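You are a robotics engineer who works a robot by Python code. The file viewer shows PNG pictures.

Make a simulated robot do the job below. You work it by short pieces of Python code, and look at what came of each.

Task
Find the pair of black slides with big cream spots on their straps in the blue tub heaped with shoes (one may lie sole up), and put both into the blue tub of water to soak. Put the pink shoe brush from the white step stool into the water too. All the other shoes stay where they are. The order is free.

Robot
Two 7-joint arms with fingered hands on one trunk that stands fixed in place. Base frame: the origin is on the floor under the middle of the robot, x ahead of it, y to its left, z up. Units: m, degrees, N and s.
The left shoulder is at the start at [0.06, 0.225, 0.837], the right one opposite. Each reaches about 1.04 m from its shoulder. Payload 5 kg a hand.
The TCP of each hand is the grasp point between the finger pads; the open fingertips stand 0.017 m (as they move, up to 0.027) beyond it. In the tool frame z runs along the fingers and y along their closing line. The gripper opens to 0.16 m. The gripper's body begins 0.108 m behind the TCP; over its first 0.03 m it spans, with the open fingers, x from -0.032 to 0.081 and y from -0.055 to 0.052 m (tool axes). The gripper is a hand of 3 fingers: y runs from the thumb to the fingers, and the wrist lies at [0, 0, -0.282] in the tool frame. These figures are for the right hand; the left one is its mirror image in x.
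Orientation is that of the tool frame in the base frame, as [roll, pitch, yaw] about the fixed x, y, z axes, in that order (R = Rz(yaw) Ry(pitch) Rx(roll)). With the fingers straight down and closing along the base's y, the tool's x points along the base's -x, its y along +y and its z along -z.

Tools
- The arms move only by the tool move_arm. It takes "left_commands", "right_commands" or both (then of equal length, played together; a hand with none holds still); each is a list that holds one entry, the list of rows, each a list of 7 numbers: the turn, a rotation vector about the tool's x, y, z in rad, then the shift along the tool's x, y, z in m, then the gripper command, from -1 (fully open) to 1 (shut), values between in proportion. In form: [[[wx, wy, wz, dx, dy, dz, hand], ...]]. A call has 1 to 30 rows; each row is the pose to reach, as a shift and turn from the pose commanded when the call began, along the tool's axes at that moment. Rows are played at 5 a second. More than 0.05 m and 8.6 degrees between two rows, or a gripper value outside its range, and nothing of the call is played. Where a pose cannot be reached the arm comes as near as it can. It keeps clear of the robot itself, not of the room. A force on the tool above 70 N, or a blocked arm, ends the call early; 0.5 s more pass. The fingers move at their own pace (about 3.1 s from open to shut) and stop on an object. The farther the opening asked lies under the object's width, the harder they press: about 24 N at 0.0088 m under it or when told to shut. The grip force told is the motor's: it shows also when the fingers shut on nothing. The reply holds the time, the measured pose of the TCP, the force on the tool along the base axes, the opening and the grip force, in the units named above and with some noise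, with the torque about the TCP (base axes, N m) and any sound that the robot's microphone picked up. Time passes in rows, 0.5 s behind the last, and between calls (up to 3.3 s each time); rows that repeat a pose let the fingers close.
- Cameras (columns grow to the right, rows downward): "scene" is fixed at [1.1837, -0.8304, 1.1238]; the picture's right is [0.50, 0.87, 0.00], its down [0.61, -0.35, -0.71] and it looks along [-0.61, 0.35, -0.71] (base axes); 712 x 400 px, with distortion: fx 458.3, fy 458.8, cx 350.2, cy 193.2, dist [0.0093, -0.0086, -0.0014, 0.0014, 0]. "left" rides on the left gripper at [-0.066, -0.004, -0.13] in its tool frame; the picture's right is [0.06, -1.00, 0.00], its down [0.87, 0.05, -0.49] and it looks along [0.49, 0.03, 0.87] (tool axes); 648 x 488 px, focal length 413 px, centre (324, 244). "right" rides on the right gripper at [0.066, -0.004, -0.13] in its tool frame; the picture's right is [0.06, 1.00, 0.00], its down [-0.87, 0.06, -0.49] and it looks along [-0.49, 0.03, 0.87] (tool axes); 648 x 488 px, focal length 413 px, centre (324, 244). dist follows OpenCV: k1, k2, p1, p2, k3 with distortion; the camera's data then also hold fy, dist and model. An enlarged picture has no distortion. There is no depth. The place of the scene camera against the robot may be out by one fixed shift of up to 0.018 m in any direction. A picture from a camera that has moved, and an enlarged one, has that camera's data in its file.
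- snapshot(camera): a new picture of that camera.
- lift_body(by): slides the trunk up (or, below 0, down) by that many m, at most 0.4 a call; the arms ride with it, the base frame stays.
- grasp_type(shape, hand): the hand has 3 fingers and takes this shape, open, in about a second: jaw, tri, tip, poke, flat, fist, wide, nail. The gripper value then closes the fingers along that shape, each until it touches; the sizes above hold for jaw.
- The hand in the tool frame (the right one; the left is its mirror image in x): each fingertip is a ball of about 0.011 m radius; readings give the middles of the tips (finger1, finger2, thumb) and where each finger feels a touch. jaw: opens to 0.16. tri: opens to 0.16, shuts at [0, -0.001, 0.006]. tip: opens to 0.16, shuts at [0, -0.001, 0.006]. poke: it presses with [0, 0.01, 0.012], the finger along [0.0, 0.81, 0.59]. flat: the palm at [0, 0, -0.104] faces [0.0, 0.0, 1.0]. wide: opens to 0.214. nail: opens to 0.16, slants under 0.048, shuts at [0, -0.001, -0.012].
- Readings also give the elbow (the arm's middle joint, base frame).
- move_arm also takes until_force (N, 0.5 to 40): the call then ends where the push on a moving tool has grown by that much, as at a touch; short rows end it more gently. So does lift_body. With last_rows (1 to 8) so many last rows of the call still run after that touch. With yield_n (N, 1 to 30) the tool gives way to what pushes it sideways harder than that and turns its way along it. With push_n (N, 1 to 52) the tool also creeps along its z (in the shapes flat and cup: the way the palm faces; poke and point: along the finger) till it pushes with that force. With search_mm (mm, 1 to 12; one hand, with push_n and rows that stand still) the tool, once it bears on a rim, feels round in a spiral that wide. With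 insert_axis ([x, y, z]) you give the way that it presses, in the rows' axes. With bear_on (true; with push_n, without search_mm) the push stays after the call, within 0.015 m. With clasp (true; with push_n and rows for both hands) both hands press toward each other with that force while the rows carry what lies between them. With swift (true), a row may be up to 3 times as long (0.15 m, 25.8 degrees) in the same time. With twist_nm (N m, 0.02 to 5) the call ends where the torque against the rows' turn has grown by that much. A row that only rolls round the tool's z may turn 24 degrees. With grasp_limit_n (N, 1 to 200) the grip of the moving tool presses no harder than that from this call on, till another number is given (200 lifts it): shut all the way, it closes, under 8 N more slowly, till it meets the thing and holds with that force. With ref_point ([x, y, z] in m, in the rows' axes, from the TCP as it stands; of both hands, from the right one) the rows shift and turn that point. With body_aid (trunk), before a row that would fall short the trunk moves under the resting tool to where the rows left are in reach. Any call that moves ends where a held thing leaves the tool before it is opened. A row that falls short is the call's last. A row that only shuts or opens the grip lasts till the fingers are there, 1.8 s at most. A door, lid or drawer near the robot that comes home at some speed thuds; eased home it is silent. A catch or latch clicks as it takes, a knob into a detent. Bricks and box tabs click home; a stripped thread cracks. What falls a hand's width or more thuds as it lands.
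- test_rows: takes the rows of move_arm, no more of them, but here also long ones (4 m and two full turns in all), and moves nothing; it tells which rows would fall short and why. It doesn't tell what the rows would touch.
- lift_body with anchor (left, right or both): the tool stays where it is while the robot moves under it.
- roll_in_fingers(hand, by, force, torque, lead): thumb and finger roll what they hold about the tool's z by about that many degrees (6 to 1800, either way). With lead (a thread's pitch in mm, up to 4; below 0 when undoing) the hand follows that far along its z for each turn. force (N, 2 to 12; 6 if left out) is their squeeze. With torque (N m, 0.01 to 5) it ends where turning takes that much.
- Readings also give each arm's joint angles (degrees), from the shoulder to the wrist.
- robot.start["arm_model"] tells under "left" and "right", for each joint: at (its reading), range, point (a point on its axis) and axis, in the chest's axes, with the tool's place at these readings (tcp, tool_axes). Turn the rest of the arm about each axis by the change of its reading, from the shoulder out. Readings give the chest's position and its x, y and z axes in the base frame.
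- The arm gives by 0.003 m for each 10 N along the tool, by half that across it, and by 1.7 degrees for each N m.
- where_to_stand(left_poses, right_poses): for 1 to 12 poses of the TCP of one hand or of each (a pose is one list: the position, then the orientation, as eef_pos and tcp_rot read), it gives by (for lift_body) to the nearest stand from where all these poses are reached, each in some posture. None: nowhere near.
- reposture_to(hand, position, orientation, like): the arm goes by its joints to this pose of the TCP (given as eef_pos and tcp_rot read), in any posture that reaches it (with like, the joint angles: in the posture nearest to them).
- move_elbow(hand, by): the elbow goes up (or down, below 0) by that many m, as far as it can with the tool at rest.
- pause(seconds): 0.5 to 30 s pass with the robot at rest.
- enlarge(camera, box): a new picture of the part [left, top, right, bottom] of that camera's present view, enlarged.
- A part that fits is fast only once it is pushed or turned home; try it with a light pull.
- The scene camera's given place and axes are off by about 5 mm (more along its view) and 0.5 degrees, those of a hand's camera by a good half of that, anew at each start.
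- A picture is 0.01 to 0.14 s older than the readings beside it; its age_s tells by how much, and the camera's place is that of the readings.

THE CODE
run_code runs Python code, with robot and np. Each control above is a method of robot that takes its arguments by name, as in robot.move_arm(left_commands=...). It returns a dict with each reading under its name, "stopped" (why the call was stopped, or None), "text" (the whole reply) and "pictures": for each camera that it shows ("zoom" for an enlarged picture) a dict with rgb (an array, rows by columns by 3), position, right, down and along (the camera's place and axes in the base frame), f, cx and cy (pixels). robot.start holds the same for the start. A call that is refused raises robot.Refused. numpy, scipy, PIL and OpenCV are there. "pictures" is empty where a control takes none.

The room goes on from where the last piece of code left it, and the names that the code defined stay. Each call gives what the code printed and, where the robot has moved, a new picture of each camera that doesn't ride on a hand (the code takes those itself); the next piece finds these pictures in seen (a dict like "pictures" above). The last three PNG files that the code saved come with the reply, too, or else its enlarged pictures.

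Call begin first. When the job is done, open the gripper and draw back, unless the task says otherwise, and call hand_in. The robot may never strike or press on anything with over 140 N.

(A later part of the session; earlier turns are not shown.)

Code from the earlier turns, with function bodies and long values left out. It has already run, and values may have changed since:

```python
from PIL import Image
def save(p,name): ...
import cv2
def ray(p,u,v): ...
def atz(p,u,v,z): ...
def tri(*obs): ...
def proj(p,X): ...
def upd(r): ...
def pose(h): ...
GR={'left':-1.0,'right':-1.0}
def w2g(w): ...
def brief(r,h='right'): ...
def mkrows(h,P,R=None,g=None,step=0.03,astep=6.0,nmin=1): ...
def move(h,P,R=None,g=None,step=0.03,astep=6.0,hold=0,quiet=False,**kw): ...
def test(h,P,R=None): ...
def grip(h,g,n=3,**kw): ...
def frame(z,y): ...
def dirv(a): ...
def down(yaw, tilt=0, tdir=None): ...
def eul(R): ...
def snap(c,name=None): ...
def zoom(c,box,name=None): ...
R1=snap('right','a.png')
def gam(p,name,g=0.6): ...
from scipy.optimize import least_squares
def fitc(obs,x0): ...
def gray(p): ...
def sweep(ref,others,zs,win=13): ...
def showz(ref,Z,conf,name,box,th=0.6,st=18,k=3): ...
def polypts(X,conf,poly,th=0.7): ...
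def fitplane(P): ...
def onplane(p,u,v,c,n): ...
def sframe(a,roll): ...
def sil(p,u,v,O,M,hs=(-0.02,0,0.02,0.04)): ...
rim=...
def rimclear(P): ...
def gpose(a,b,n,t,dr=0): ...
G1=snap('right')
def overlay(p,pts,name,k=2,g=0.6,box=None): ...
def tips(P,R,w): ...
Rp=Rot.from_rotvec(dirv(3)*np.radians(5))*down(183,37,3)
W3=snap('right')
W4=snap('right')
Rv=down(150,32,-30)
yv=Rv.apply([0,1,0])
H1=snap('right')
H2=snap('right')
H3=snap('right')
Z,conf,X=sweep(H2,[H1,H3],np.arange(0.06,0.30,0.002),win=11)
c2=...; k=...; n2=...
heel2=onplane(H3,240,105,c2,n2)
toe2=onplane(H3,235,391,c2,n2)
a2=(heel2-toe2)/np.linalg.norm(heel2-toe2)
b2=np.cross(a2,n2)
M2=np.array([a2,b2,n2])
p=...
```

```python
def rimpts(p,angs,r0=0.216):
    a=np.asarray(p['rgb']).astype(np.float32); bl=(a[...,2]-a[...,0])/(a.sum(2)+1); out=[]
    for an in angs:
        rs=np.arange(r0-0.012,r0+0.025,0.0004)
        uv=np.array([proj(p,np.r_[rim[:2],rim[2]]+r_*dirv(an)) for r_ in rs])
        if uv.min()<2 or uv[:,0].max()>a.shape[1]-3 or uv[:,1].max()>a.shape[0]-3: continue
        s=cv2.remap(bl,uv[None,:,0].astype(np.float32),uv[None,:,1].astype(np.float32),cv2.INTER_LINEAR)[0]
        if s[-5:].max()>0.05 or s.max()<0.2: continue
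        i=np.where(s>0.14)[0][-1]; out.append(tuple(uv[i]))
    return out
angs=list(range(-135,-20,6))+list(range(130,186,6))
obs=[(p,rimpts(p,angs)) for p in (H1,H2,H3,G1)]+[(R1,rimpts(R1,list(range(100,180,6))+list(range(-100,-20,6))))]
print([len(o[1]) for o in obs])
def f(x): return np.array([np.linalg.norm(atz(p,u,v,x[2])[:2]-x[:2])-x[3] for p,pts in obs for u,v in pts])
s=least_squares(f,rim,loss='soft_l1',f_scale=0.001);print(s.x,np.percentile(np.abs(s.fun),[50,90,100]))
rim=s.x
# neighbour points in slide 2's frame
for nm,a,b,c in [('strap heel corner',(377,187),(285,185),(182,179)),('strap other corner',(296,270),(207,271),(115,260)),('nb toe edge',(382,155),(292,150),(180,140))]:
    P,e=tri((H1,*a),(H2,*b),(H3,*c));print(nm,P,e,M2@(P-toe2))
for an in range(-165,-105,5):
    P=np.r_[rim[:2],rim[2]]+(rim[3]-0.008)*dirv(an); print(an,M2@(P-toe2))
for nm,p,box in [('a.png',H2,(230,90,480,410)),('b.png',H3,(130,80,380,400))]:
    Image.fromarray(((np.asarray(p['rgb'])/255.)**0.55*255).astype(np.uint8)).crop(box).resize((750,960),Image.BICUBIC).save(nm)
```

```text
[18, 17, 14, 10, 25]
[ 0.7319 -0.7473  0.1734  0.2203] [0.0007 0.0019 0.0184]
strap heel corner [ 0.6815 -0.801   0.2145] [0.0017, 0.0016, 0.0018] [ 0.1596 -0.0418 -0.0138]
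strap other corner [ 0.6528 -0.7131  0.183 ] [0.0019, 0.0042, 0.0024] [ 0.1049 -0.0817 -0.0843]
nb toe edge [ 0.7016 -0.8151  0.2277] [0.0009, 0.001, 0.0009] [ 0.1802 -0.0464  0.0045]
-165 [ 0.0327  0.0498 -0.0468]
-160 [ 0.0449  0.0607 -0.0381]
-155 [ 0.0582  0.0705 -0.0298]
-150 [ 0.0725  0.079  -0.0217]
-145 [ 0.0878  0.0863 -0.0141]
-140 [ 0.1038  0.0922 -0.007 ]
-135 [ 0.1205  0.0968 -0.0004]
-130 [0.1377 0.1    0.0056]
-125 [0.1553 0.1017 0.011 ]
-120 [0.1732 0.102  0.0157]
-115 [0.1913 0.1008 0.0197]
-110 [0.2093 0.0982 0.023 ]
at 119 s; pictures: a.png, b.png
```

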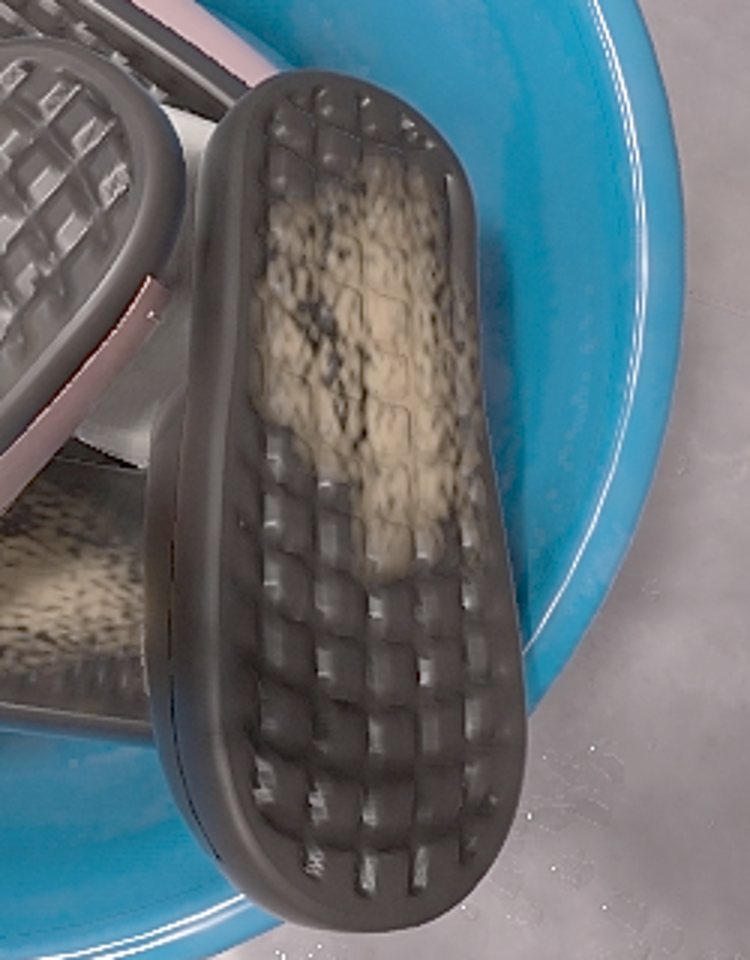

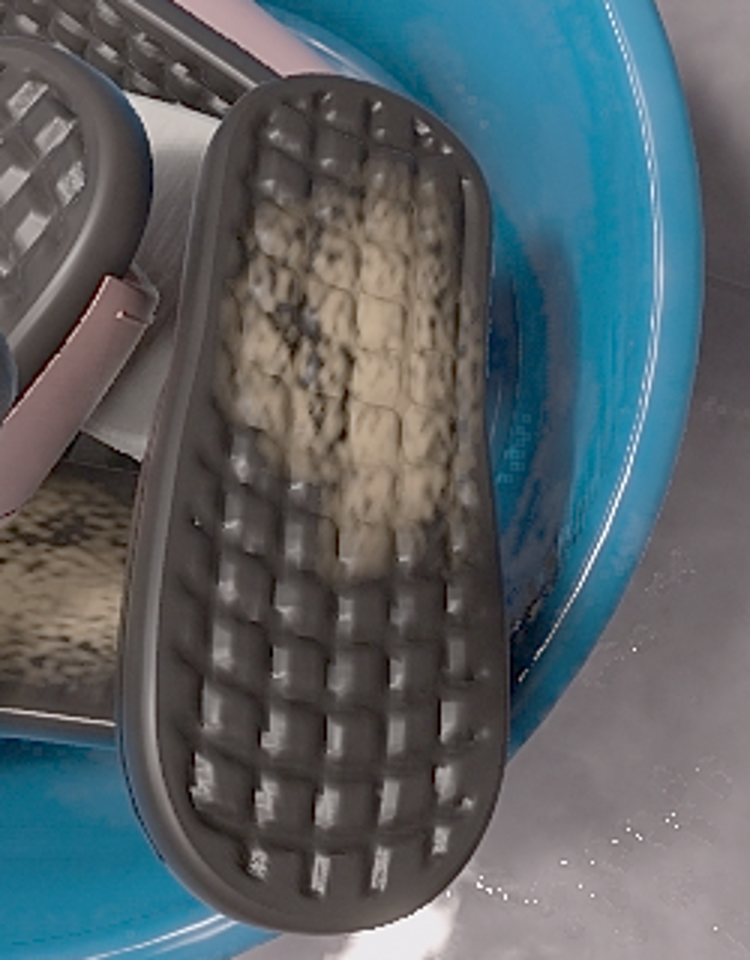

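```python
camT=dict(position=np.array([0.066,-0.004,-0.13]),right=np.array([0.0624,0.998,0]),down=np.array([-0.869,0.054,-0.492]),along=np.array([-0.491,0.031,0.870]),f=413.4,cx=324,cy=244)
def atx(u,v,x):
    o,d=ray(camT,u,v);return o+d*(x-o[0])/d[0]
for w,uv,x in [(0.139,(620,190),0.028),(0.1165,(601,186),0.028),(0.085,(547,182),0.028),(0.061,(519,178),0.028),(0.061,(632,243),0.03),(0.027,(468,173),0.028),(0.027,(587,233),0.03),(0.1165,(80,203),0.014),(0.085,(127,205),0.014),(0.061,(160,206),0.014),(0.061,(14,258),0.016)]: print(w,uv,atx(*uv,x))
nb=[onplane(H2,u,v,np.array([0,0,z]),np.array([0,0,1.])) for u,v,z in [(292,150,0.228),(282,180,0.226),(262,200,0.222),(240,225,0.216),(215,252,0.21),(190,280,0.203),(285,192,0.214),(265,215,0.21),(245,240,0.2),(228,262,0.19),(205,271,0.185)]]
for q in nb: print(M2@(q-toe2))
def fingers(P,R,w):
    out={}
    for nm,x,s in [('f1',0.015,1),('f2',-0.015,1),('th',0,-1)]:
        tip=np.array([x,s*(w/2+0.011),0.006]);k=np.array([x,s*(w/2+0.011+0.016),-0.02]);k2=np.array([x,s*(w/2+0.011+0.018),-0.05])
        out[nm]=[(P+R.apply(tip+(k-tip)*t),0.011+0.002*t) for t in np.linspace(0,1,5)]+[(P+R.apply(k+(k2-k)*t),0.014) for t in (0.33,0.66,1)]
    return out
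def rimd(P,rad):
    d=np.linalg.norm(P[:2]-rim[:2]); return np.hypot(d-(rim[3]-0.009),P[2]-rim[2]-0.002)-0.0095-rad
def plan2(aa,hh,dr,t,yaw,bb=0.004,w=0.106):
    c,s=np.cos(np.radians(yaw)),np.sin(np.radians(yaw)); a_,b_=a2*c-b2*s,b2*c+a2*s
    R=gpose(a_,b_,n2,t,dr);C=toe2+aa*a2+bb*b2+hh*n2;P=C-0.006*R.apply([0,0,1]);F=fingers(P,R,w)
    W=P+R.apply([0,0,-0.282])
    print((aa,hh,dr,t,yaw),'rim',[round(min(rimd(q,r_) for q,r_ in F[k]),4) for k in ('f1','f2')],'nb',round(min(np.linalg.norm(q-m)-r_ for q,r_ in F['th'] for m in nb),4),'reach',round(np.linalg.norm(W-[0.06,-0.225,0.62]),3),[M2@(F[k][0][0]-toe2) for k in F])
    return P,R
for args in [(0.11,-0.024,-15,38,5),(0.11,-0.024,-15,32,5),(0.115,-0.024,-15,35,8),(0.11,-0.026,-20,35,5),(0.11,-0.02,-8,35,8),(0.12,-0.02,-8,35,10),(0.11,-0.028,-25,32,5)]: plan2(*args)
```

```text
0.139 (620, 190) [ 0.028   0.0803 -0.0233]
0.1165 (601, 186) [ 0.028   0.0764 -0.021 ]
0.085 (547, 182) [ 0.028   0.0612 -0.0203]
0.061 (519, 178) [ 0.028   0.054  -0.0183]
0.061 (632, 243) [ 0.03    0.059  -0.0591]
0.027 (468, 173) [ 0.028   0.0399 -0.0167]
0.027 (587, 233) [ 0.03    0.0519 -0.0558]
0.1165 (80, 203) [ 0.014  -0.0703 -0.0218]
0.085 (127, 205) [ 0.014  -0.0573 -0.0214]
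0.061 (160, 206) [ 0.014  -0.0481 -0.0208]
0.061 (14, 258) [ 0.016  -0.0671 -0.0548]
[ 0.18   -0.0456  0.0051]
[ 0.1589 -0.0499 -0.0048]
[ 0.146  -0.0609 -0.0183]
[ 0.1298 -0.0725 -0.0353]
[ 0.1116 -0.0865 -0.054 ]
[ 0.0922 -0.1007 -0.0742]
[ 0.1546 -0.0427 -0.016 ]
[ 0.1388 -0.0539 -0.0304]
[ 0.1228 -0.0634 -0.0508]
[ 0.1082 -0.0715 -0.0702]
[ 0.1026 -0.0868 -0.0852]
(0.11, -0.024, -15, 38, 5) rim [np.float64(0.0083), np.float64(-0.0078)] nb 0.0107 reach 0.738 [array([0.127 , 0.0622, 0.0015]), array([ 0.1038,  0.069 , -0.0164]), array([ 0.1046, -0.0576, -0.0406])]
(0.11, -0.024, -15, 32, 5) rim [np.float64(0.0082), np.float64(-0.0065)] nb 0.0107 reach 0.759 [array([0.1279, 0.0624, 0.0002]), array([ 0.1029,  0.0687, -0.0151]), array([ 0.1046, -0.0576, -0.0406])]
(0.115, -0.024, -15, 35, 8) rim [np.float64(0.0087), np.float64(-0.007)] nb 0.0093 reach 0.755 [array([0.1355, 0.0613, 0.0009]), array([ 0.1117,  0.0691, -0.0157]), array([ 0.1064, -0.0572, -0.0406])]
(0.11, -0.026, -20, 35, 5) rim [np.float64(0.0129), np.float64(-0.0035)] nb 0.0087 reach 0.737 [array([0.1272, 0.0599, 0.004 ]), array([ 0.1033,  0.0679, -0.0122]), array([ 0.1048, -0.0559, -0.0479])]
(0.11, -0.02, -8, 35, 8) rim [np.float64(0.0024), np.float64(-0.0122)] nb 0.0201 reach 0.769 [array([ 0.1308,  0.0639, -0.0026]), array([ 0.1068,  0.0697, -0.0196]), array([ 0.1012, -0.0588, -0.0289])]
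(0.12, -0.02, -8, 35, 10) rim [np.float64(0.0021), np.float64(-0.0123)] nb 0.0149 reach 0.78 [array([ 0.1429,  0.0631, -0.0026]), array([ 0.1191,  0.0697, -0.0196]), array([ 0.109 , -0.0584, -0.0289])]
(0.11, -0.028, -25, 32, 5) rim [np.float64(0.0172), np.float64(0.0006)] nb 0.0097 reach 0.737 [array([0.1274, 0.0573, 0.0063]), array([ 0.1027,  0.0662, -0.0082]), array([ 0.1049, -0.0538, -0.055 ])]
at 119 s; pictures: none, as the robot has not moved
```

```python
def fingers(P,R,w):
    out={}
    for nm,x,s in [('f1',0.015,1),('f2',-0.015,1),('th',0,-1)]:
        tip=np.array([x,s*(w/2+0.011),0.006]);k=np.array([x,s*(w/2+0.011+0.008),-0.021]);k2=np.array([x,s*(w/2+0.011+0.008),-0.057])
        out[nm]=[(P+R.apply(tip+(k-tip)*t),0.011+0.002*t) for t in np.linspace(0,1,5)]+[(P+R.apply(k+(k2-k)*t),0.014) for t in (0.33,0.66,1)]
    return out
for args in [(0.11,-0.024,-18,40,5),(0.11,-0.024,-20,40,0),(0.11,-0.025,-22,40,3),(0.115,-0.025,-22,40,5),(0.11,-0.025,-22,44,3),(0.105,-0.025,-22,40,3),(0.105,-0.025,-25,38,3),(0.11,-0.027,-27,38,3)]: plan2(*args,w=0.112)
```

```text
(0.11, -0.024, -18, 40, 5) rim [np.float64(0.0116), np.float64(-0.0048)] nb 0.0087 reach 0.725 [array([0.1267, 0.0635, 0.0059]), array([ 0.1044,  0.0714, -0.0125]), array([ 0.1044, -0.0595, -0.0447])]
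(0.11, -0.024, -20, 40, 0) rim [np.float64(0.0115), np.float64(-0.0038)] nb 0.0031 reach 0.719 [array([0.1215, 0.0637, 0.008 ]), array([ 0.0985,  0.0703, -0.0101]), array([ 0.11  , -0.059 , -0.0469])]
(0.11, -0.025, -22, 40, 3) rim [np.float64(0.0139), np.float64(-0.0027)] nb 0.0059 reach 0.716 [array([0.1245, 0.0618, 0.009 ]), array([ 0.102 ,  0.0702, -0.0088]), array([ 0.1067, -0.058 , -0.0501])]
(0.115, -0.025, -22, 40, 5) rim [np.float64(0.0154), np.float64(-0.0015)] nb 0.0033 reach 0.721 [array([0.1315, 0.0613, 0.009 ]), array([ 0.1093,  0.0705, -0.0088]), array([ 0.1096, -0.0579, -0.0501])]
(0.11, -0.025, -22, 44, 3) rim [np.float64(0.0143), np.float64(-0.0034)] nb 0.0059 reach 0.703 [array([0.1238, 0.0616, 0.0098]), array([ 0.1027,  0.0705, -0.0096]), array([ 0.1067, -0.058 , -0.0501])]
(0.105, -0.025, -22, 40, 3) rim [np.float64(0.0133), np.float64(-0.0036)] nb 0.0107 reach 0.711 [array([0.1195, 0.0618, 0.009 ]), array([ 0.097 ,  0.0702, -0.0088]), array([ 0.1017, -0.058 , -0.0501])]
(0.105, -0.025, -25, 38, 3) rim [np.float64(0.0157), np.float64(-0.0019)] nb 0.0112 reach 0.712 [array([0.1198, 0.0601, 0.0117]), array([ 0.0966,  0.0692, -0.0051]), array([ 0.1018, -0.0566, -0.0533])]
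(0.11, -0.027, -27, 38, 3) rim [np.float64(0.0175), np.float64(0.0001)] nb 0.0079 reach 0.712 [array([0.1247, 0.0588, 0.0116]), array([ 0.1015,  0.0684, -0.0048]), array([ 0.1069, -0.0556, -0.0574])]
at 119 s; pictures: none, as the robot has not moved
```

```python
A_=[0.03,0.057,0.09,0.11,0.128,0.15,0.165,0.2];BL=[-0.039,-0.045,-0.044,-0.042,-0.038,-0.034,-0.033,-0.029];BR=[0.047,0.052,0.051,0.049,0.047,0.047,0.049,0.048]
def sdf(q):
    a,b,h=q;l=np.interp(a,A_,BL);r_=np.interp(a,A_,BR);c=(l+r_)/2;hw=(r_-l)/2;rr=0.008
    d=np.array([abs(b-c)-hw+rr,abs(h+0.015)-0.015+rr]);s=np.linalg.norm(np.maximum(d,0))+min(d.max(),0)-rr
    if h<-0.012:
        k=np.array([(b-c)/(hw+0.001),min(h+0.028,0)/0.042]);pn=(np.abs(k)**2.5).sum()**(1/2.5);e=(pn-1)*0.045
        da=a-0.123
        s=min(s,e if da<0 else np.hypot(max(e,0),da))
    return s
def contact(q,dirn):
    for t in np.arange(0,0.06,0.0005):
        p=q+dirn*t
        if sdf(p)<0.011:
            g=np.array([sdf(p+e*1e-4)-sdf(p-e*1e-4) for e in np.eye(3)]);g/=np.linalg.norm(g)
            return t,p,np.degrees(np.arccos(-g@dirn))
    return None
def evalg(aa,hh,dr,t,yaw,mg=0.004):
    c,s=np.cos(np.radians(yaw)),np.sin(np.radians(yaw)); a_,b_=a2*c-b2*s,b2*c+a2*s
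    R=gpose(a_,b_,n2,t,dr);C=toe2+aa*a2+0.004*b2+hh*n2;P=C-0.006*R.apply([0,0,1]);y=R.apply([0,1,0]);yl=M2@y
    T=tips(P,R,0.14);cs=[contact(M2@(q-toe2),-yl*s) for q,s in zip(T,(1,1,-1))]
    if any(c is None for c in cs): return None
    yr=0.07-min(cs[0][0],cs[1][0]);yl_=-(0.07-cs[2][0]);w=yr-yl_;P=P+y*(yr+yl_)/2
    F=fingers(P,R,w+2*mg);W=P+R.apply([0,0,-0.282])
    return dict(args=(aa,hh,dr,t,yaw),P=P,R=R,w=w,rim=min(rimd(q,r_) for k in ('f1','f2') for q,r_ in F[k]),nb=min(np.linalg.norm(q-m)-r_ for q,r_ in F['th'] for m in nb),reach=np.linalg.norm(W-[0.06,-0.225,0.615]),ang=[round(c[2]) for c in cs],cp=[c[1] for c in cs])
res=[]
import itertools
for args in itertools.product((0.105,0.112,0.12),(-0.022,-0.026,-0.03),(-10,-14,-18,-22),(34,38,42),(0,5,10,15)):
    e=evalg(*args)
    if e and e['reach']<0.742 and max(e['ang'])<32: res.append(e)
res.sort(key=lambda e:-min(e['rim'],e['nb']))
for e in res[:14]: print(e['args'],'w',round(e['w'],3),'rim',round(e['rim'],4),'nb',round(e['nb'],4),'reach',round(e['reach'],3),e['ang'],e['cp'])
```

```text
(0.112, -0.022, -22, 34, 5) w 0.095 rim 0.0044 nb 0.0074 reach 0.737 [29, 22, 16] [array([0.1286, 0.051 , 0.0066]), array([ 0.1045,  0.0604, -0.0086]), array([ 0.1064, -0.0531, -0.0443])]
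(0.112, -0.022, -22, 38, 5) w 0.094 rim 0.0041 nb 0.0074 reach 0.723 [31, 22, 16] [array([0.1279, 0.0503, 0.0072]), array([ 0.1051,  0.0602, -0.0096]), array([ 0.1064, -0.053 , -0.0443])]
(0.105, -0.022, -22, 34, 10) w 0.098 rim 0.0033 nb 0.0185 reach 0.73 [31, 22, 19] [array([0.1258, 0.0503, 0.0069]), array([ 0.1023,  0.0604, -0.0088]), array([ 0.0941, -0.0546, -0.0452])]
(0.12, -0.022, -18, 38, 5) w 0.093 rim 0.0032 nb 0.0039 reach 0.739 [23, 18, 22] [array([0.1362, 0.0532, 0.0041]), array([ 0.1131,  0.0605, -0.0136]), array([ 0.1144, -0.0526, -0.0396])]
(0.112, -0.022, -22, 38, 0) w 0.095 rim 0.003 nb 0.0036 reach 0.723 [30, 23, 18] [array([0.1238, 0.0511, 0.007 ]), array([ 0.1002,  0.0608, -0.009 ]), array([ 0.1114, -0.0524, -0.0439])]
(0.112, -0.022, -22, 34, 0) w 0.096 rim 0.0028 nb 0.0036 reach 0.738 [28, 23, 18] [array([0.1244, 0.0514, 0.0062]), array([ 0.0996,  0.0609, -0.008 ]), array([ 0.1114, -0.0524, -0.0439])]
(0.12, -0.022, -18, 42, 5) w 0.092 rim 0.0027 nb 0.0039 reach 0.725 [26, 18, 22] [array([0.1354, 0.0525, 0.0047]), array([ 0.1138,  0.0606, -0.0144]), array([ 0.1144, -0.0525, -0.0397])]
(0.12, -0.022, -18, 38, 0) w 0.093 rim 0.0024 nb 0.003 reach 0.738 [21, 19, 19] [array([0.1318, 0.0535, 0.0038]), array([ 0.1082,  0.0615, -0.013 ]), array([ 0.1194, -0.0514, -0.0392])]
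(0.105, -0.022, -22, 34, 5) w 0.096 rim 0.0023 nb 0.0135 reach 0.73 [29, 22, 15] [array([0.1216, 0.0515, 0.0068]), array([ 0.0975,  0.0609, -0.0084]), array([ 0.0994, -0.054 , -0.0446])]
(0.12, -0.026, -22, 38, 10) w 0.098 rim 0.0022 nb 0.0049 reach 0.732 [22, 22, 17] [array([0.1406, 0.0529, 0.0049]), array([ 0.1179,  0.0601, -0.0138]), array([ 0.1095, -0.0519, -0.0481])]
(0.12, -0.022, -22, 38, 5) w 0.092 rim 0.0067 nb 0.0022 reach 0.73 [31, 22, 22] [array([0.1359, 0.0503, 0.0072]), array([ 0.113 ,  0.0593, -0.01  ]), array([ 0.1145, -0.0517, -0.0437])]
(0.12, -0.022, -18, 38, 10) w 0.096 rim 0.0019 nb 0.0066 reach 0.742 [25, 18, 20] [array([0.1406, 0.053 , 0.0046]), array([ 0.1179,  0.0599, -0.0139]), array([ 0.1092, -0.0537, -0.0403])]
(0.12, -0.026, -22, 38, 5) w 0.094 rim 0.0032 nb 0.0019 reach 0.73 [20, 22, 20] [array([0.1362, 0.0531, 0.0043]), array([ 0.1131,  0.0607, -0.0134]), array([ 0.1146, -0.0507, -0.0474])]
(0.12, -0.026, -22, 42, 5) w 0.094 rim 0.0027 nb 0.0019 reach 0.717 [22, 22, 20] [array([0.1354, 0.0524, 0.0048]), array([ 0.1137,  0.0604, -0.0143]), array([ 0.1145, -0.0507, -0.0474])]
at 119 s; pictures: none, as the robot has not moved
```

```python
for sh in ('tri','tip'):
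    r=upd(robot.grasp_type(shape=sh,hand='right'));print(sh,r['right_fingertips'])
    r=grip('right',w2g(0.10),n=5);print(r['right_fingertips'])
    snap('right',sh+'.png')
r=upd(robot.grasp_type(shape='jaw',hand='right'));GR['right']=-1.0
```

```text
tri [[0.0152, 0.0913, 0.0052], [-0.0145, 0.0906, 0.006], [0.0005, -0.0923, 0.0051]]
t 122.1 stopped None | pos [0.5829, -0.8696, 0.3926] rot [179.8, -32.4, -30.0] F [0.2, 0.4, 0.5] T [-0.03, 0.0, 0.02] w 0.1003 gf 0.0 q [28.3, 55.8, -58.9, 60.9, 58.9, 53.1, 11.1] elb [0.3479, -0.4785, 0.7543] chest [-0.0001, -0.0006, 0.6232]
    ["right joints allow a turn about the tool's z of: [170.0, -240.0]"]
[[0.0154, 0.0603, 0.0074], [-0.0147, 0.0598, 0.0068], [0.0001, -0.0625, 0.0043]]
tip [[0.015, 0.0877, 0.0072], [-0.0152, 0.0896, 0.0066], [0.0001, -0.0901, 0.0052]]
t 125.6 stopped None | pos [0.5829, -0.8696, 0.3926] rot [179.8, -32.4, -30.0] F [-0.5, 0.5, -1.2] T [0.03, 0.0, 0.01] w 0.0989 gf 0.1 q [28.3, 55.8, -58.9, 60.9, 58.9, 53.1, 11.1] elb [0.3479, -0.4785, 0.7543] chest [-0.0001, -0.0006, 0.6232]
    ["right joints allow a turn about the tool's z of: [170.0, -240.0]"]
[[0.0151, 0.0599, 0.0059], [-0.0154, 0.0596, 0.0056], [-0.0003, -0.0624, 0.0051]]
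at 127 s; pictures: scene, tri.png, tip.png
```

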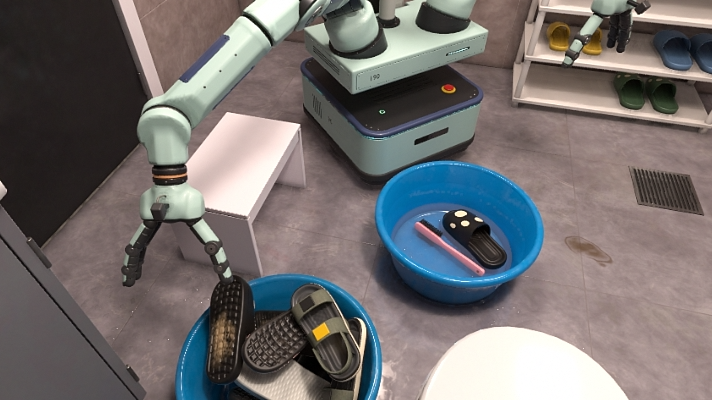

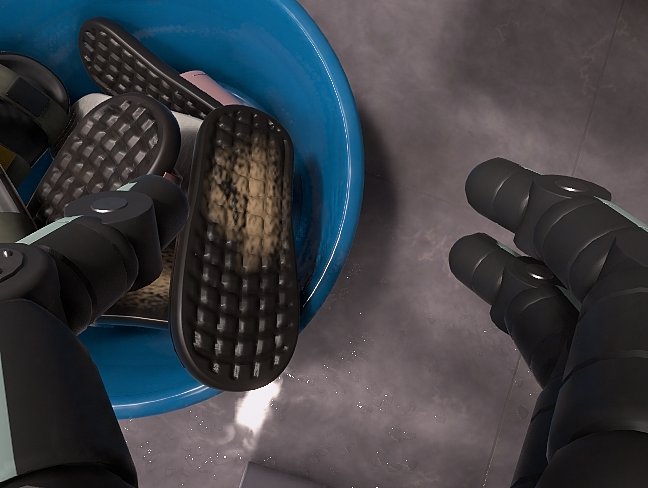

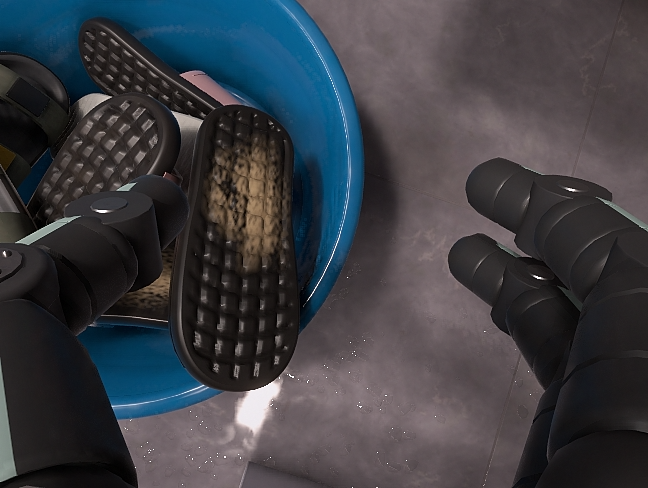

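```python
e=evalg(0.112,-0.0245,-20,36,6,mg=0.005);print(e)
R2g=e['R'];y2=R2g.apply([0,1,0]);P2g=e['P']-0.001*y2
up2=np.cross(y2,a2);up2/=np.linalg.norm(up2);up2*=np.sign(up2[2]); up2=up2-0.35*a2; up2-=y2*(up2@y2); up2/=np.linalg.norm(up2);print(up2)
test('right',P2g+0.07*up2,R2g)
r=move('right',P2g+0.07*up2,R2g,g=w2g(0.109),step=0.015,astep=4,hold=5)
test('right',P2g,R2g)
K1=snap('right')
pts=[(Q,'red',0.011) for Q in tips(P2g,R2g,0.109)]+[(P2g,'yellow',0.002)]+[(np.r_[rim[:3]]+(rim[3])*dirv(an),'cyan',0.001) for an in range(-170,-90,4)]+[(toe2+a*a2+b*b2-0.008*n2,'lime',0.001) for a,l,r_ in zip(A_,BL,BR) for b in (l,r_)]
overlay(K1,pts,'a.png')
```

```text
{'args': (0.112, -0.0245, -20, 36, 6), 'P': array([ 0.6158, -0.8099,  0.2009]), 'R': Rotation.from_matrix(array([[ 0.8183, -0.3558,  0.4514],
                            [-0.3796, -0.9243, -0.0404],
                            [ 0.4316, -0.1383, -0.8914]])), 'w': np.float64(0.096), 'rim': np.float64(0.0005331374158881064), 'nb': np.float64(0.007866269900850872), 'reach': np.float64(0.734167321096429), 'ang': [19, 20, 15], 'cp': [array([0.1295, 0.0539, 0.0036]), array([ 0.1058,  0.0615, -0.0133]), array([ 0.1054, -0.0532, -0.0446])]}
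[-0.1627 -0.0844  0.9831]
every row is in reach
right fingertips at the last pose, as now bent (base frame): [[0.59, -0.903, 0.258], [0.564, -0.892, 0.245], [0.64, -0.731, 0.277]]
t 129.7 stopped None | pos [0.6059, -0.8155, 0.2671] rot [-171.2, -25.6, -24.7] F [-0.1, -0.3, -0.3] T [-0.03, 0.05, 0.01] w 0.11 gf 0.1 q [36.3, 67.4, -52.8, 47.8, 54.9, 63.6, 8.2] elb [0.3477, -0.5051, 0.6582] chest [-0.0001, 0.0002, 0.6189]
    ["right joints allow a turn about the tool's z of: [170.0, -220.0]"]
every row is in reach
right fingertips at the last pose, as now bent (base frame): [[0.608, -0.875, 0.195], [0.583, -0.864, 0.182], [0.641, -0.748, 0.208]]
at 130 s; pictures: scene, a.png
```

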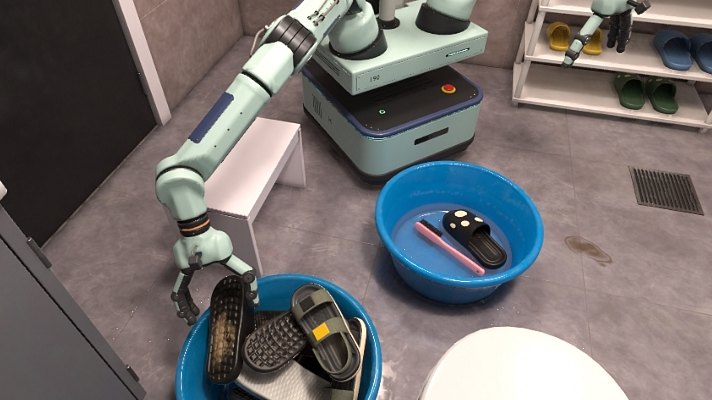

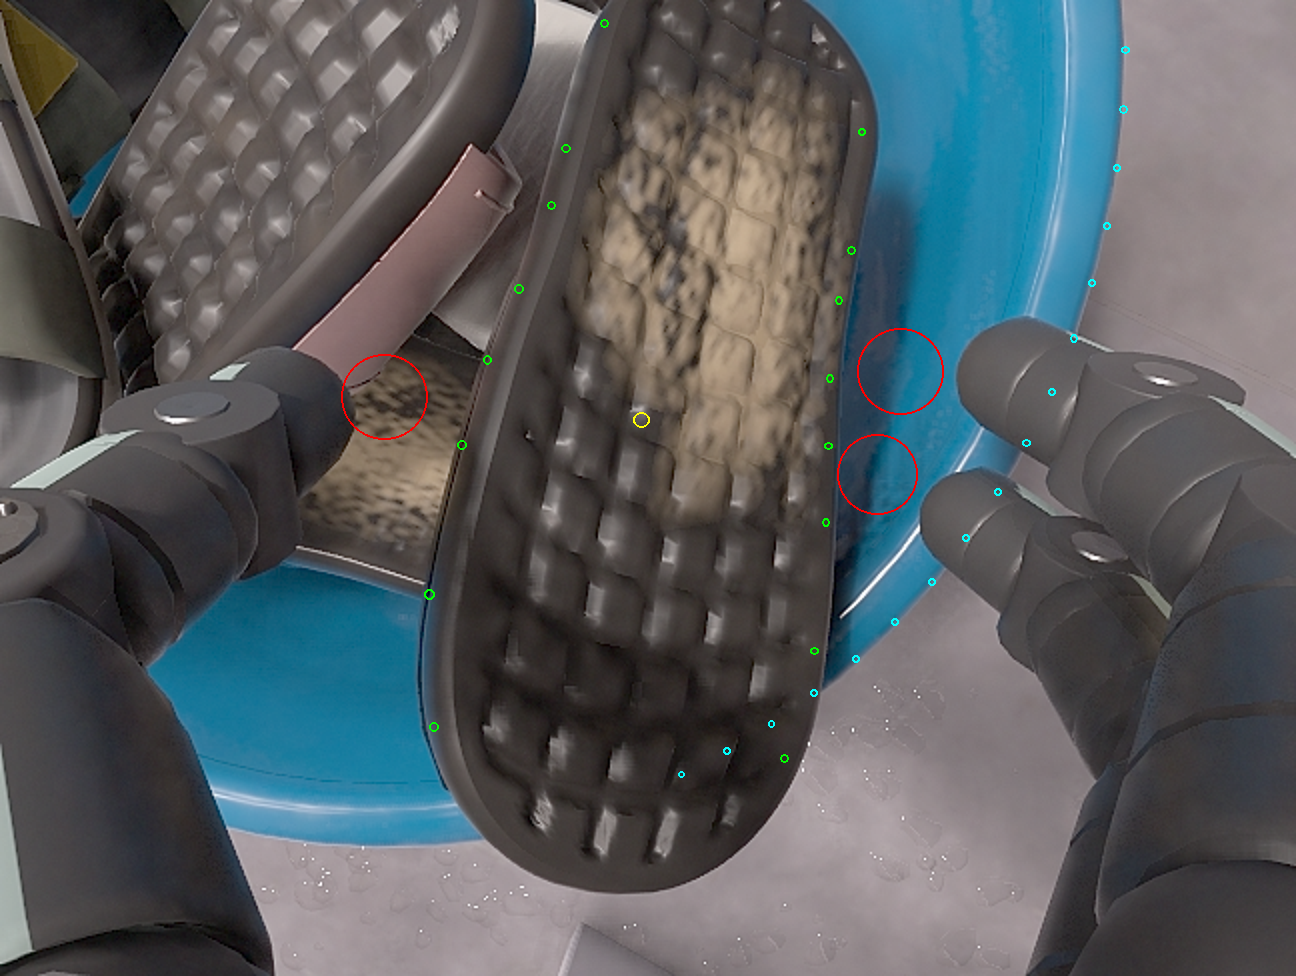

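```python
P2g=P2g+0.002*y2+0.003*a2
r=move('right',P2g+0.022*up2,R2g,step=0.005,hold=2,until_force=2.5)
K2=snap('right')
pts=[(Q,'red',0.011) for Q in tips(P2g,R2g,0.109)]+[(P2g,'yellow',0.002)]
overlay(K2,pts,'a.png'); Zs=zoom('scene',[150,250,330,400]);gam(Zs,'b.png',0.7)
```

```text
t 132.3 stopped None | pos [0.6137, -0.8138, 0.2249] rot [-171.2, -25.5, -24.7] F [-0.5, 0.3, 0.3] T [-0.01, 0.0, -0.01] w 0.11 gf 0.0 q [38.6, 72.1, -51.4, 42.7, 56.0, 61.4, 10.2] elb [0.3466, -0.5113, 0.6249] chest [-0.0001, 0.0002, 0.6189]
    ["right joints allow a turn about the tool's z of: [160.0, -210.0]"]
at 132 s; pictures: scene, a.png, b.png
```

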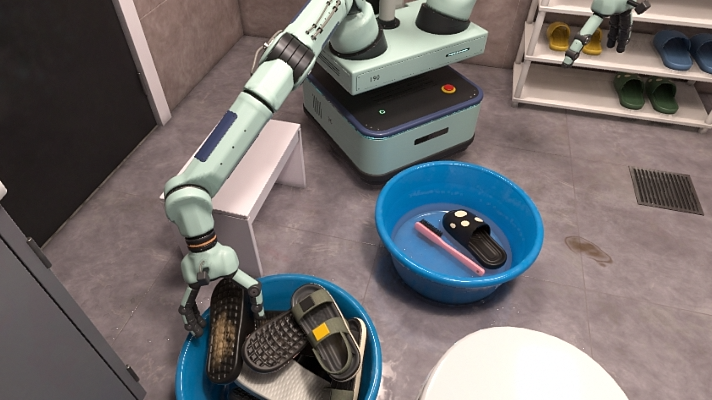

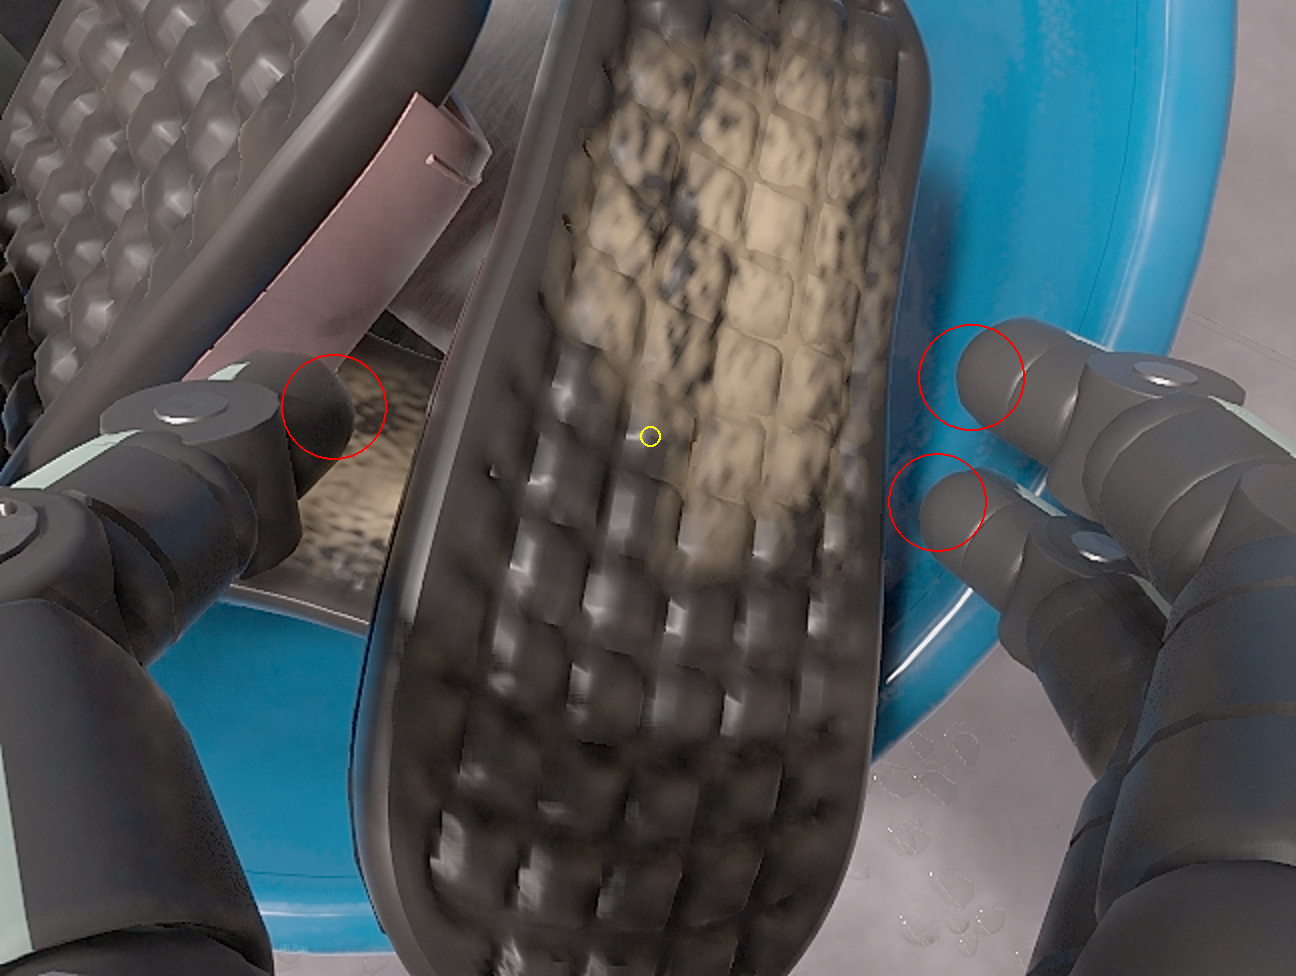

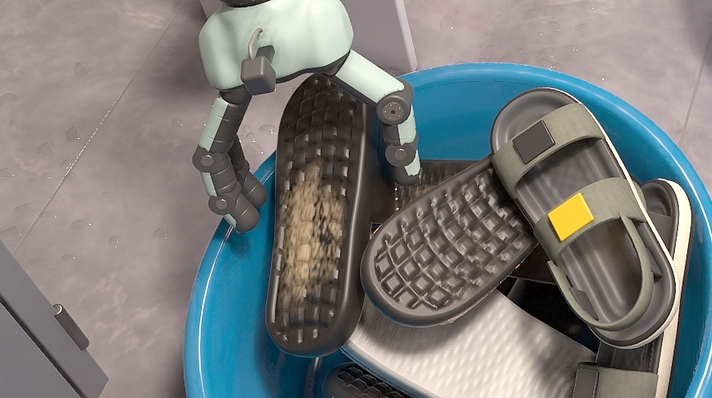

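```python
r=move('right',P2g,R2g,step=0.003,hold=3,until_force=2.5); print(P2g,r.get('right_mean force'),r.get('right_touch'))
K3=snap('right'); gam(K3,'a.png'); Zs=zoom('scene',[150,250,330,400]);gam(Zs,'b.png',0.7)
```

```text
t 134.7 stopped stopped in row 9 (right hand): the force on the tool changed by as much as was asked; the commanded pose now lies on the row's line, as far along as the tool got | pos [0.6191, -0.8123, 0.2039] rot [-171.4, -25.6, -24.7] F [1.1, 0.2, 0.4] T [-0.01, 0.02, 0.02] w 0.1092 gf 0.0 q [40.1, 74.9, -51.0, 38.8, 56.1, 60.6, 12.0] elb [0.3442, -0.5109, 0.6005] chest [-0.0001, 0.0002, 0.6189]
    ["right joints allow a turn about the tool's z of: [160.0, -200.0]", "stopped in row 9 (right hand): the force on the tool changed by as much as was asked; the commanded pose now lies on the row's line, as far along as the tool got", 'right_touch: [-, [-0.0216, 0.0749, 0.0012], -]']
[ 0.6181 -0.8121  0.2001] None [None, [-0.0216, 0.0749, 0.0012], None]
at 135 s; pictures: scene, a.png, b.png
```

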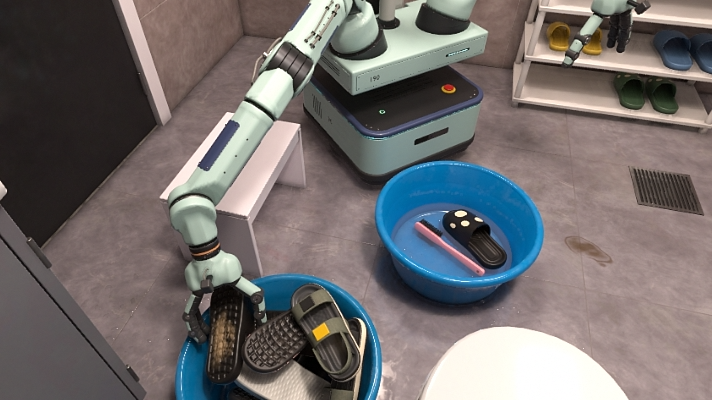

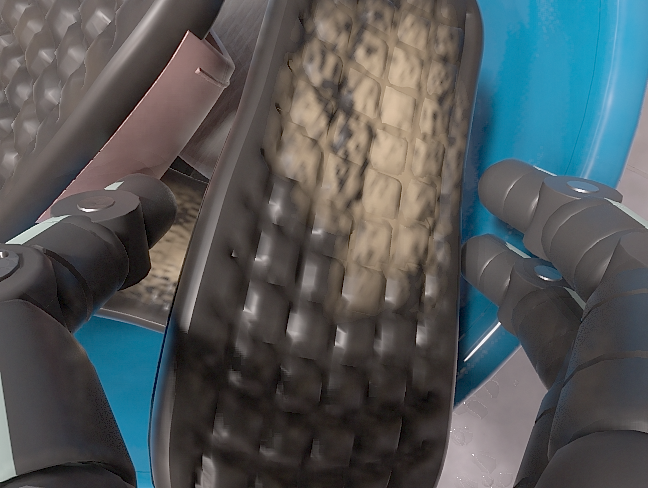

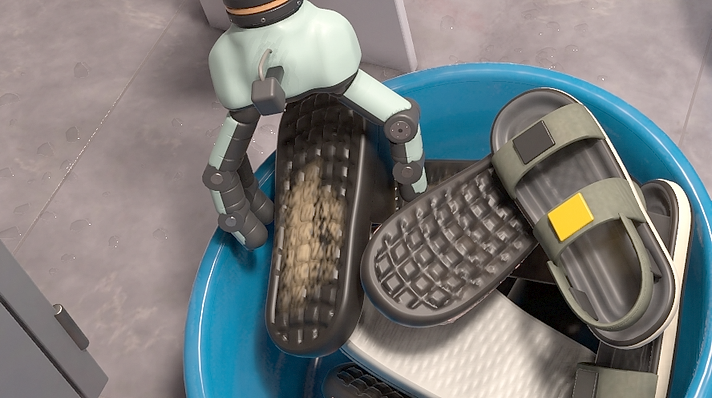

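```python
r=grip('right',w2g(0.102),n=3); print(r['right_fingertips'],r.get('right_mean force'))
r=move('right',P2g+[0.001,0,0],R2g,step=0.002,hold=3,until_force=2.5); print(r.get('right_mean force'),r.get('right_touch'))
K4=snap('right'); gam(K4,'a.png')
```

```text
t 136.0 stopped None | pos [0.618, -0.8115, 0.2031] rot [-171.2, -25.5, -24.7] F [-0.4, 1.0, 0.2] T [0.02, -0.01, 0.0] w 0.1016 gf 0.0 q [40.3, 75.0, -51.0, 38.5, 56.0, 60.8, 12.2] elb [0.343, -0.5141, 0.6004] chest [-0.0001, 0.0002, 0.6189]
    ["right joints allow a turn about the tool's z of: [160.0, -200.0]"]
[[0.0146, 0.0616, 0.0065], [-0.0153, 0.0622, 0.0072], [0.0009, -0.0638, 0.005]] [0.12, 0.15, 0.04]
t 137.1 stopped None | pos [0.6193, -0.8126, 0.201] rot [-171.3, -25.5, -25.2] F [0.5, 0.6, 1.0] T [-0.07, 0.06, -0.01] w 0.1024 gf 0.1 q [40.2, 75.2, -51.0, 38.6, 56.3, 60.2, 12.7] elb [0.3404, -0.5117, 0.5974] chest [-0.0002, 0.0003, 0.619]
    ["right joints allow a turn about the tool's z of: [160.0, -200.0]", 'right_touch: [-, [-0.0219, 0.0739, -0.0015], -]']
[0.59, 0.71, 0.96] [None, [-0.0219, 0.0739, -0.0015], None]
at 137 s; pictures: scene, a.png
```

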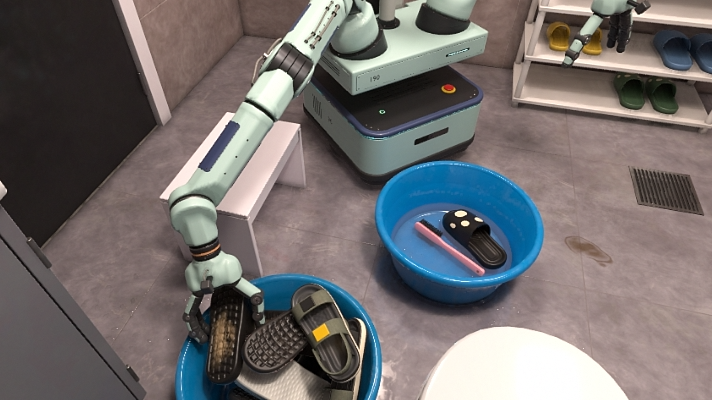

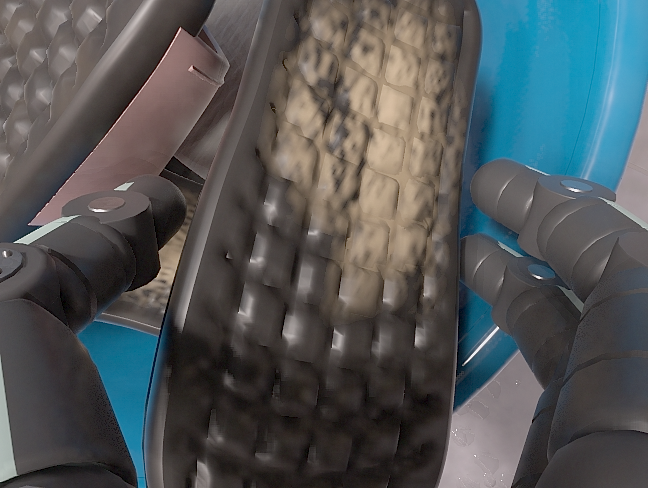

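```python
r=grip('right',1.0,n=5,grasp_limit_n=18)
print(r['right_fingertips'],r.get('right_mean force'))
K5=snap('right');gam(K5,'a.png'); Zs=zoom('scene',[150,250,330,400]);gam(Zs,'b.png',0.7)
```

```text
t 139.5 stopped None | pos [0.6185, -0.8136, 0.1994] rot [-171.2, -25.5, -25.2] F [0.1, 0.6, -0.1] T [-0.01, -0.04, -0.01] w 0.0828 gf 18.0 q [40.3, 75.2, -50.9, 38.5, 56.3, 60.3, 12.7] elb [0.3397, -0.5136, 0.5979] chest [-0.0001, 0.0002, 0.6189]
    ["right joints allow a turn about the tool's z of: [160.0, -200.0]", 'right_touch: [[0.0155, 0.0484, 0.0071], [-0.0134, 0.0427, 0.0033], [-0.0022, -0.0438, 0.0065]]']
[[0.0149, 0.0568, 0.0059], [-0.0144, 0.0504, 0.0059], [-0.0002, -0.0534, 0.0046]] [-0.08, -0.17, 0.25]
at 140 s; pictures: scene, a.png, b.png
```

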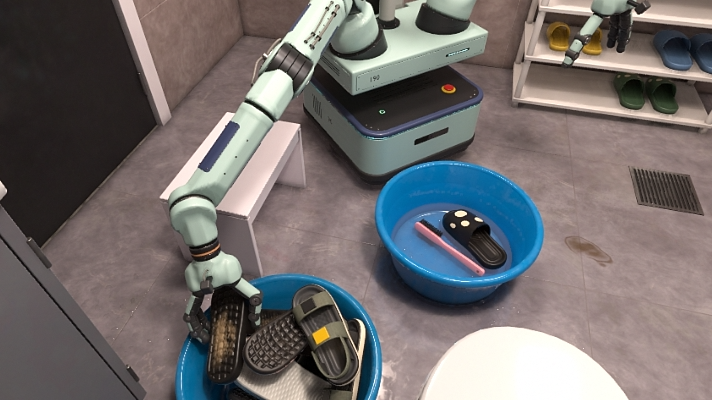

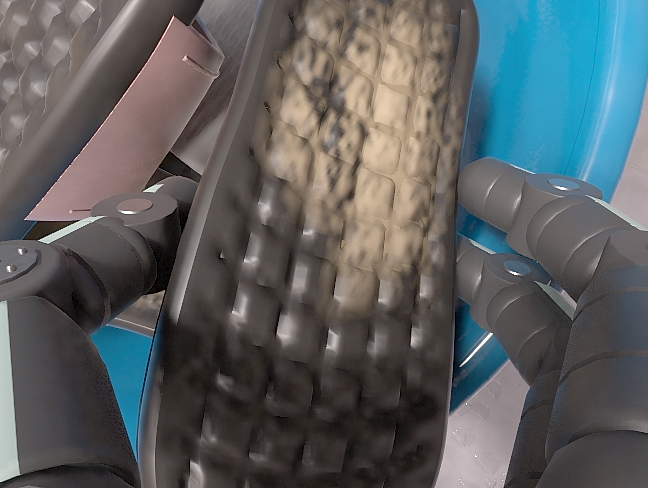

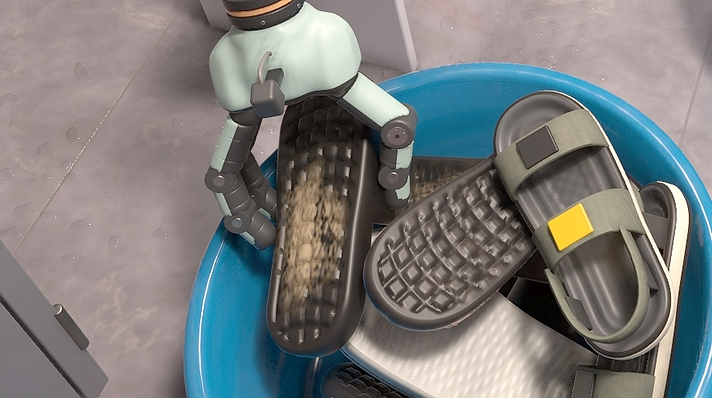

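```python
p,Rc=pose('right')
r=move('right',p+0.018*np.array([-0.1,-0.35,0.93]),R2g,step=0.002,hold=3,until_force=5); print(r.get('right_mean force'))
K6=snap('right');gam(K6,'a.png'); Zs=zoom('scene',[150,250,400,400]);gam(Zs,'b.png',0.7)
```

```text
t 142.3 stopped None | pos [0.6168, -0.8192, 0.2176] rot [-171.2, -25.5, -24.8] F [-0.3, -0.3, -1.5] T [-0.01, 0.02, 0.0] w 0.0827 gf 18.4 q [40.8, 74.2, -51.3, 37.5, 54.7, 62.4, 12.8] elb [0.3401, -0.5171, 0.6043] chest [-0.0001, 0.0002, 0.6189]
    ["right joints allow a turn about the tool's z of: [160.0, -200.0]", 'right_touch: [[0.0154, 0.0483, 0.0068], [-0.0133, 0.0431, 0.0039], [-0.0015, -0.0434, 0.0069]]']
[-0.21, 0.26, -1.08]
at 142 s; pictures: scene, a.png, b.png
```

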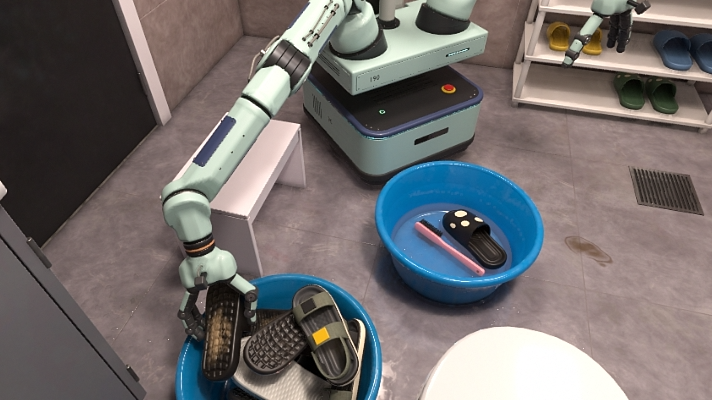

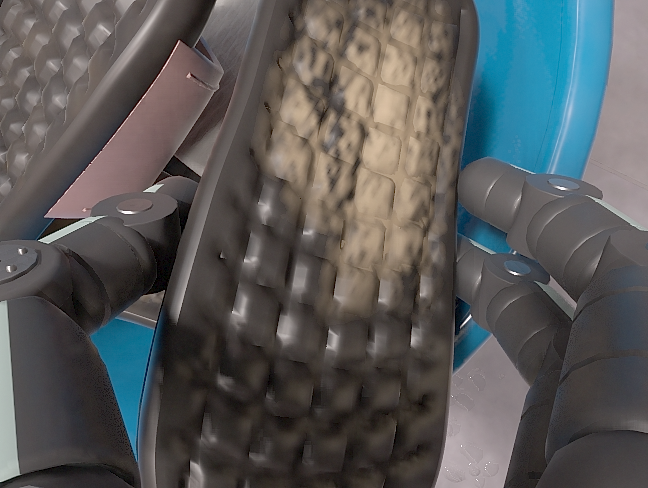

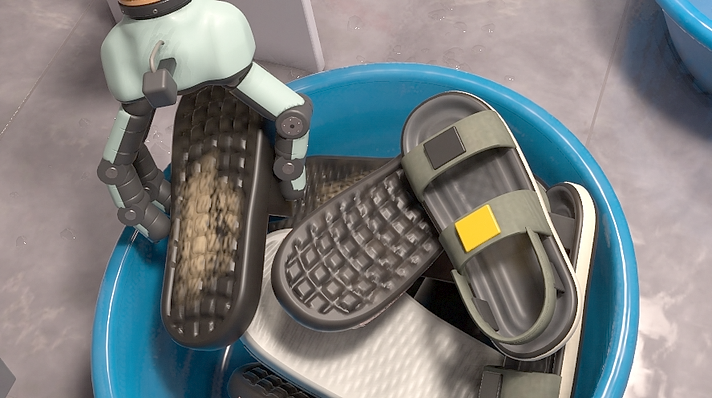

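```python
p,Rc=pose('right')
r=move('right',p+np.array([-0.012,-0.012,0.06]),R2g,step=0.004,hold=1,until_force=5)
r=move('right',[0.575,-0.80,0.42],R2g,step=0.012,hold=3); print(r.get('right_mean force'))
K7=snap('right');gam(K7,'a.png'); Zs=zoom('scene',[110,170,420,400]);gam(Zs,'b.png',0.7)
```

```text
t 145.9 stopped None | pos [0.6063, -0.831, 0.2776] rot [-171.2, -25.5, -24.8] F [-0.3, 0.5, -0.5] T [0.01, 0.0, -0.01] w 0.0827 gf 17.2 q [39.2, 67.9, -51.8, 42.0, 51.3, 66.1, 11.0] elb [0.3343, -0.5171, 0.652] chest [-0.0001, 0.0002, 0.6189]
    ["right joints allow a turn about the tool's z of: [160.0, -210.0]", 'right_touch: [[0.0151, 0.0489, 0.0067], [-0.013, 0.043, 0.0035], [-0.0015, -0.0442, 0.006]]']
t 149.2 stopped None | pos [0.5737, -0.8011, 0.4218] rot [-171.2, -25.6, -24.8] F [-0.1, 0.4, -1.3] T [-0.03, -0.03, -0.03] w 0.0827 gf 17.8 q [27.3, 50.0, -56.1, 63.0, 44.9, 69.0, 5.8] elb [0.3306, -0.4713, 0.788] chest [-0.0003, 0.0001, 0.6225]
    ["right joints allow a turn about the tool's z of: [180.0, -230.0]", 'right_touch: [[0.0146, 0.0488, 0.0074], [-0.0128, 0.0433, 0.0045], [-0.0013, -0.044, 0.0054]]']
[-0.05, 0.21, -1.17]
at 149 s; pictures: scene, a.png, b.png
```

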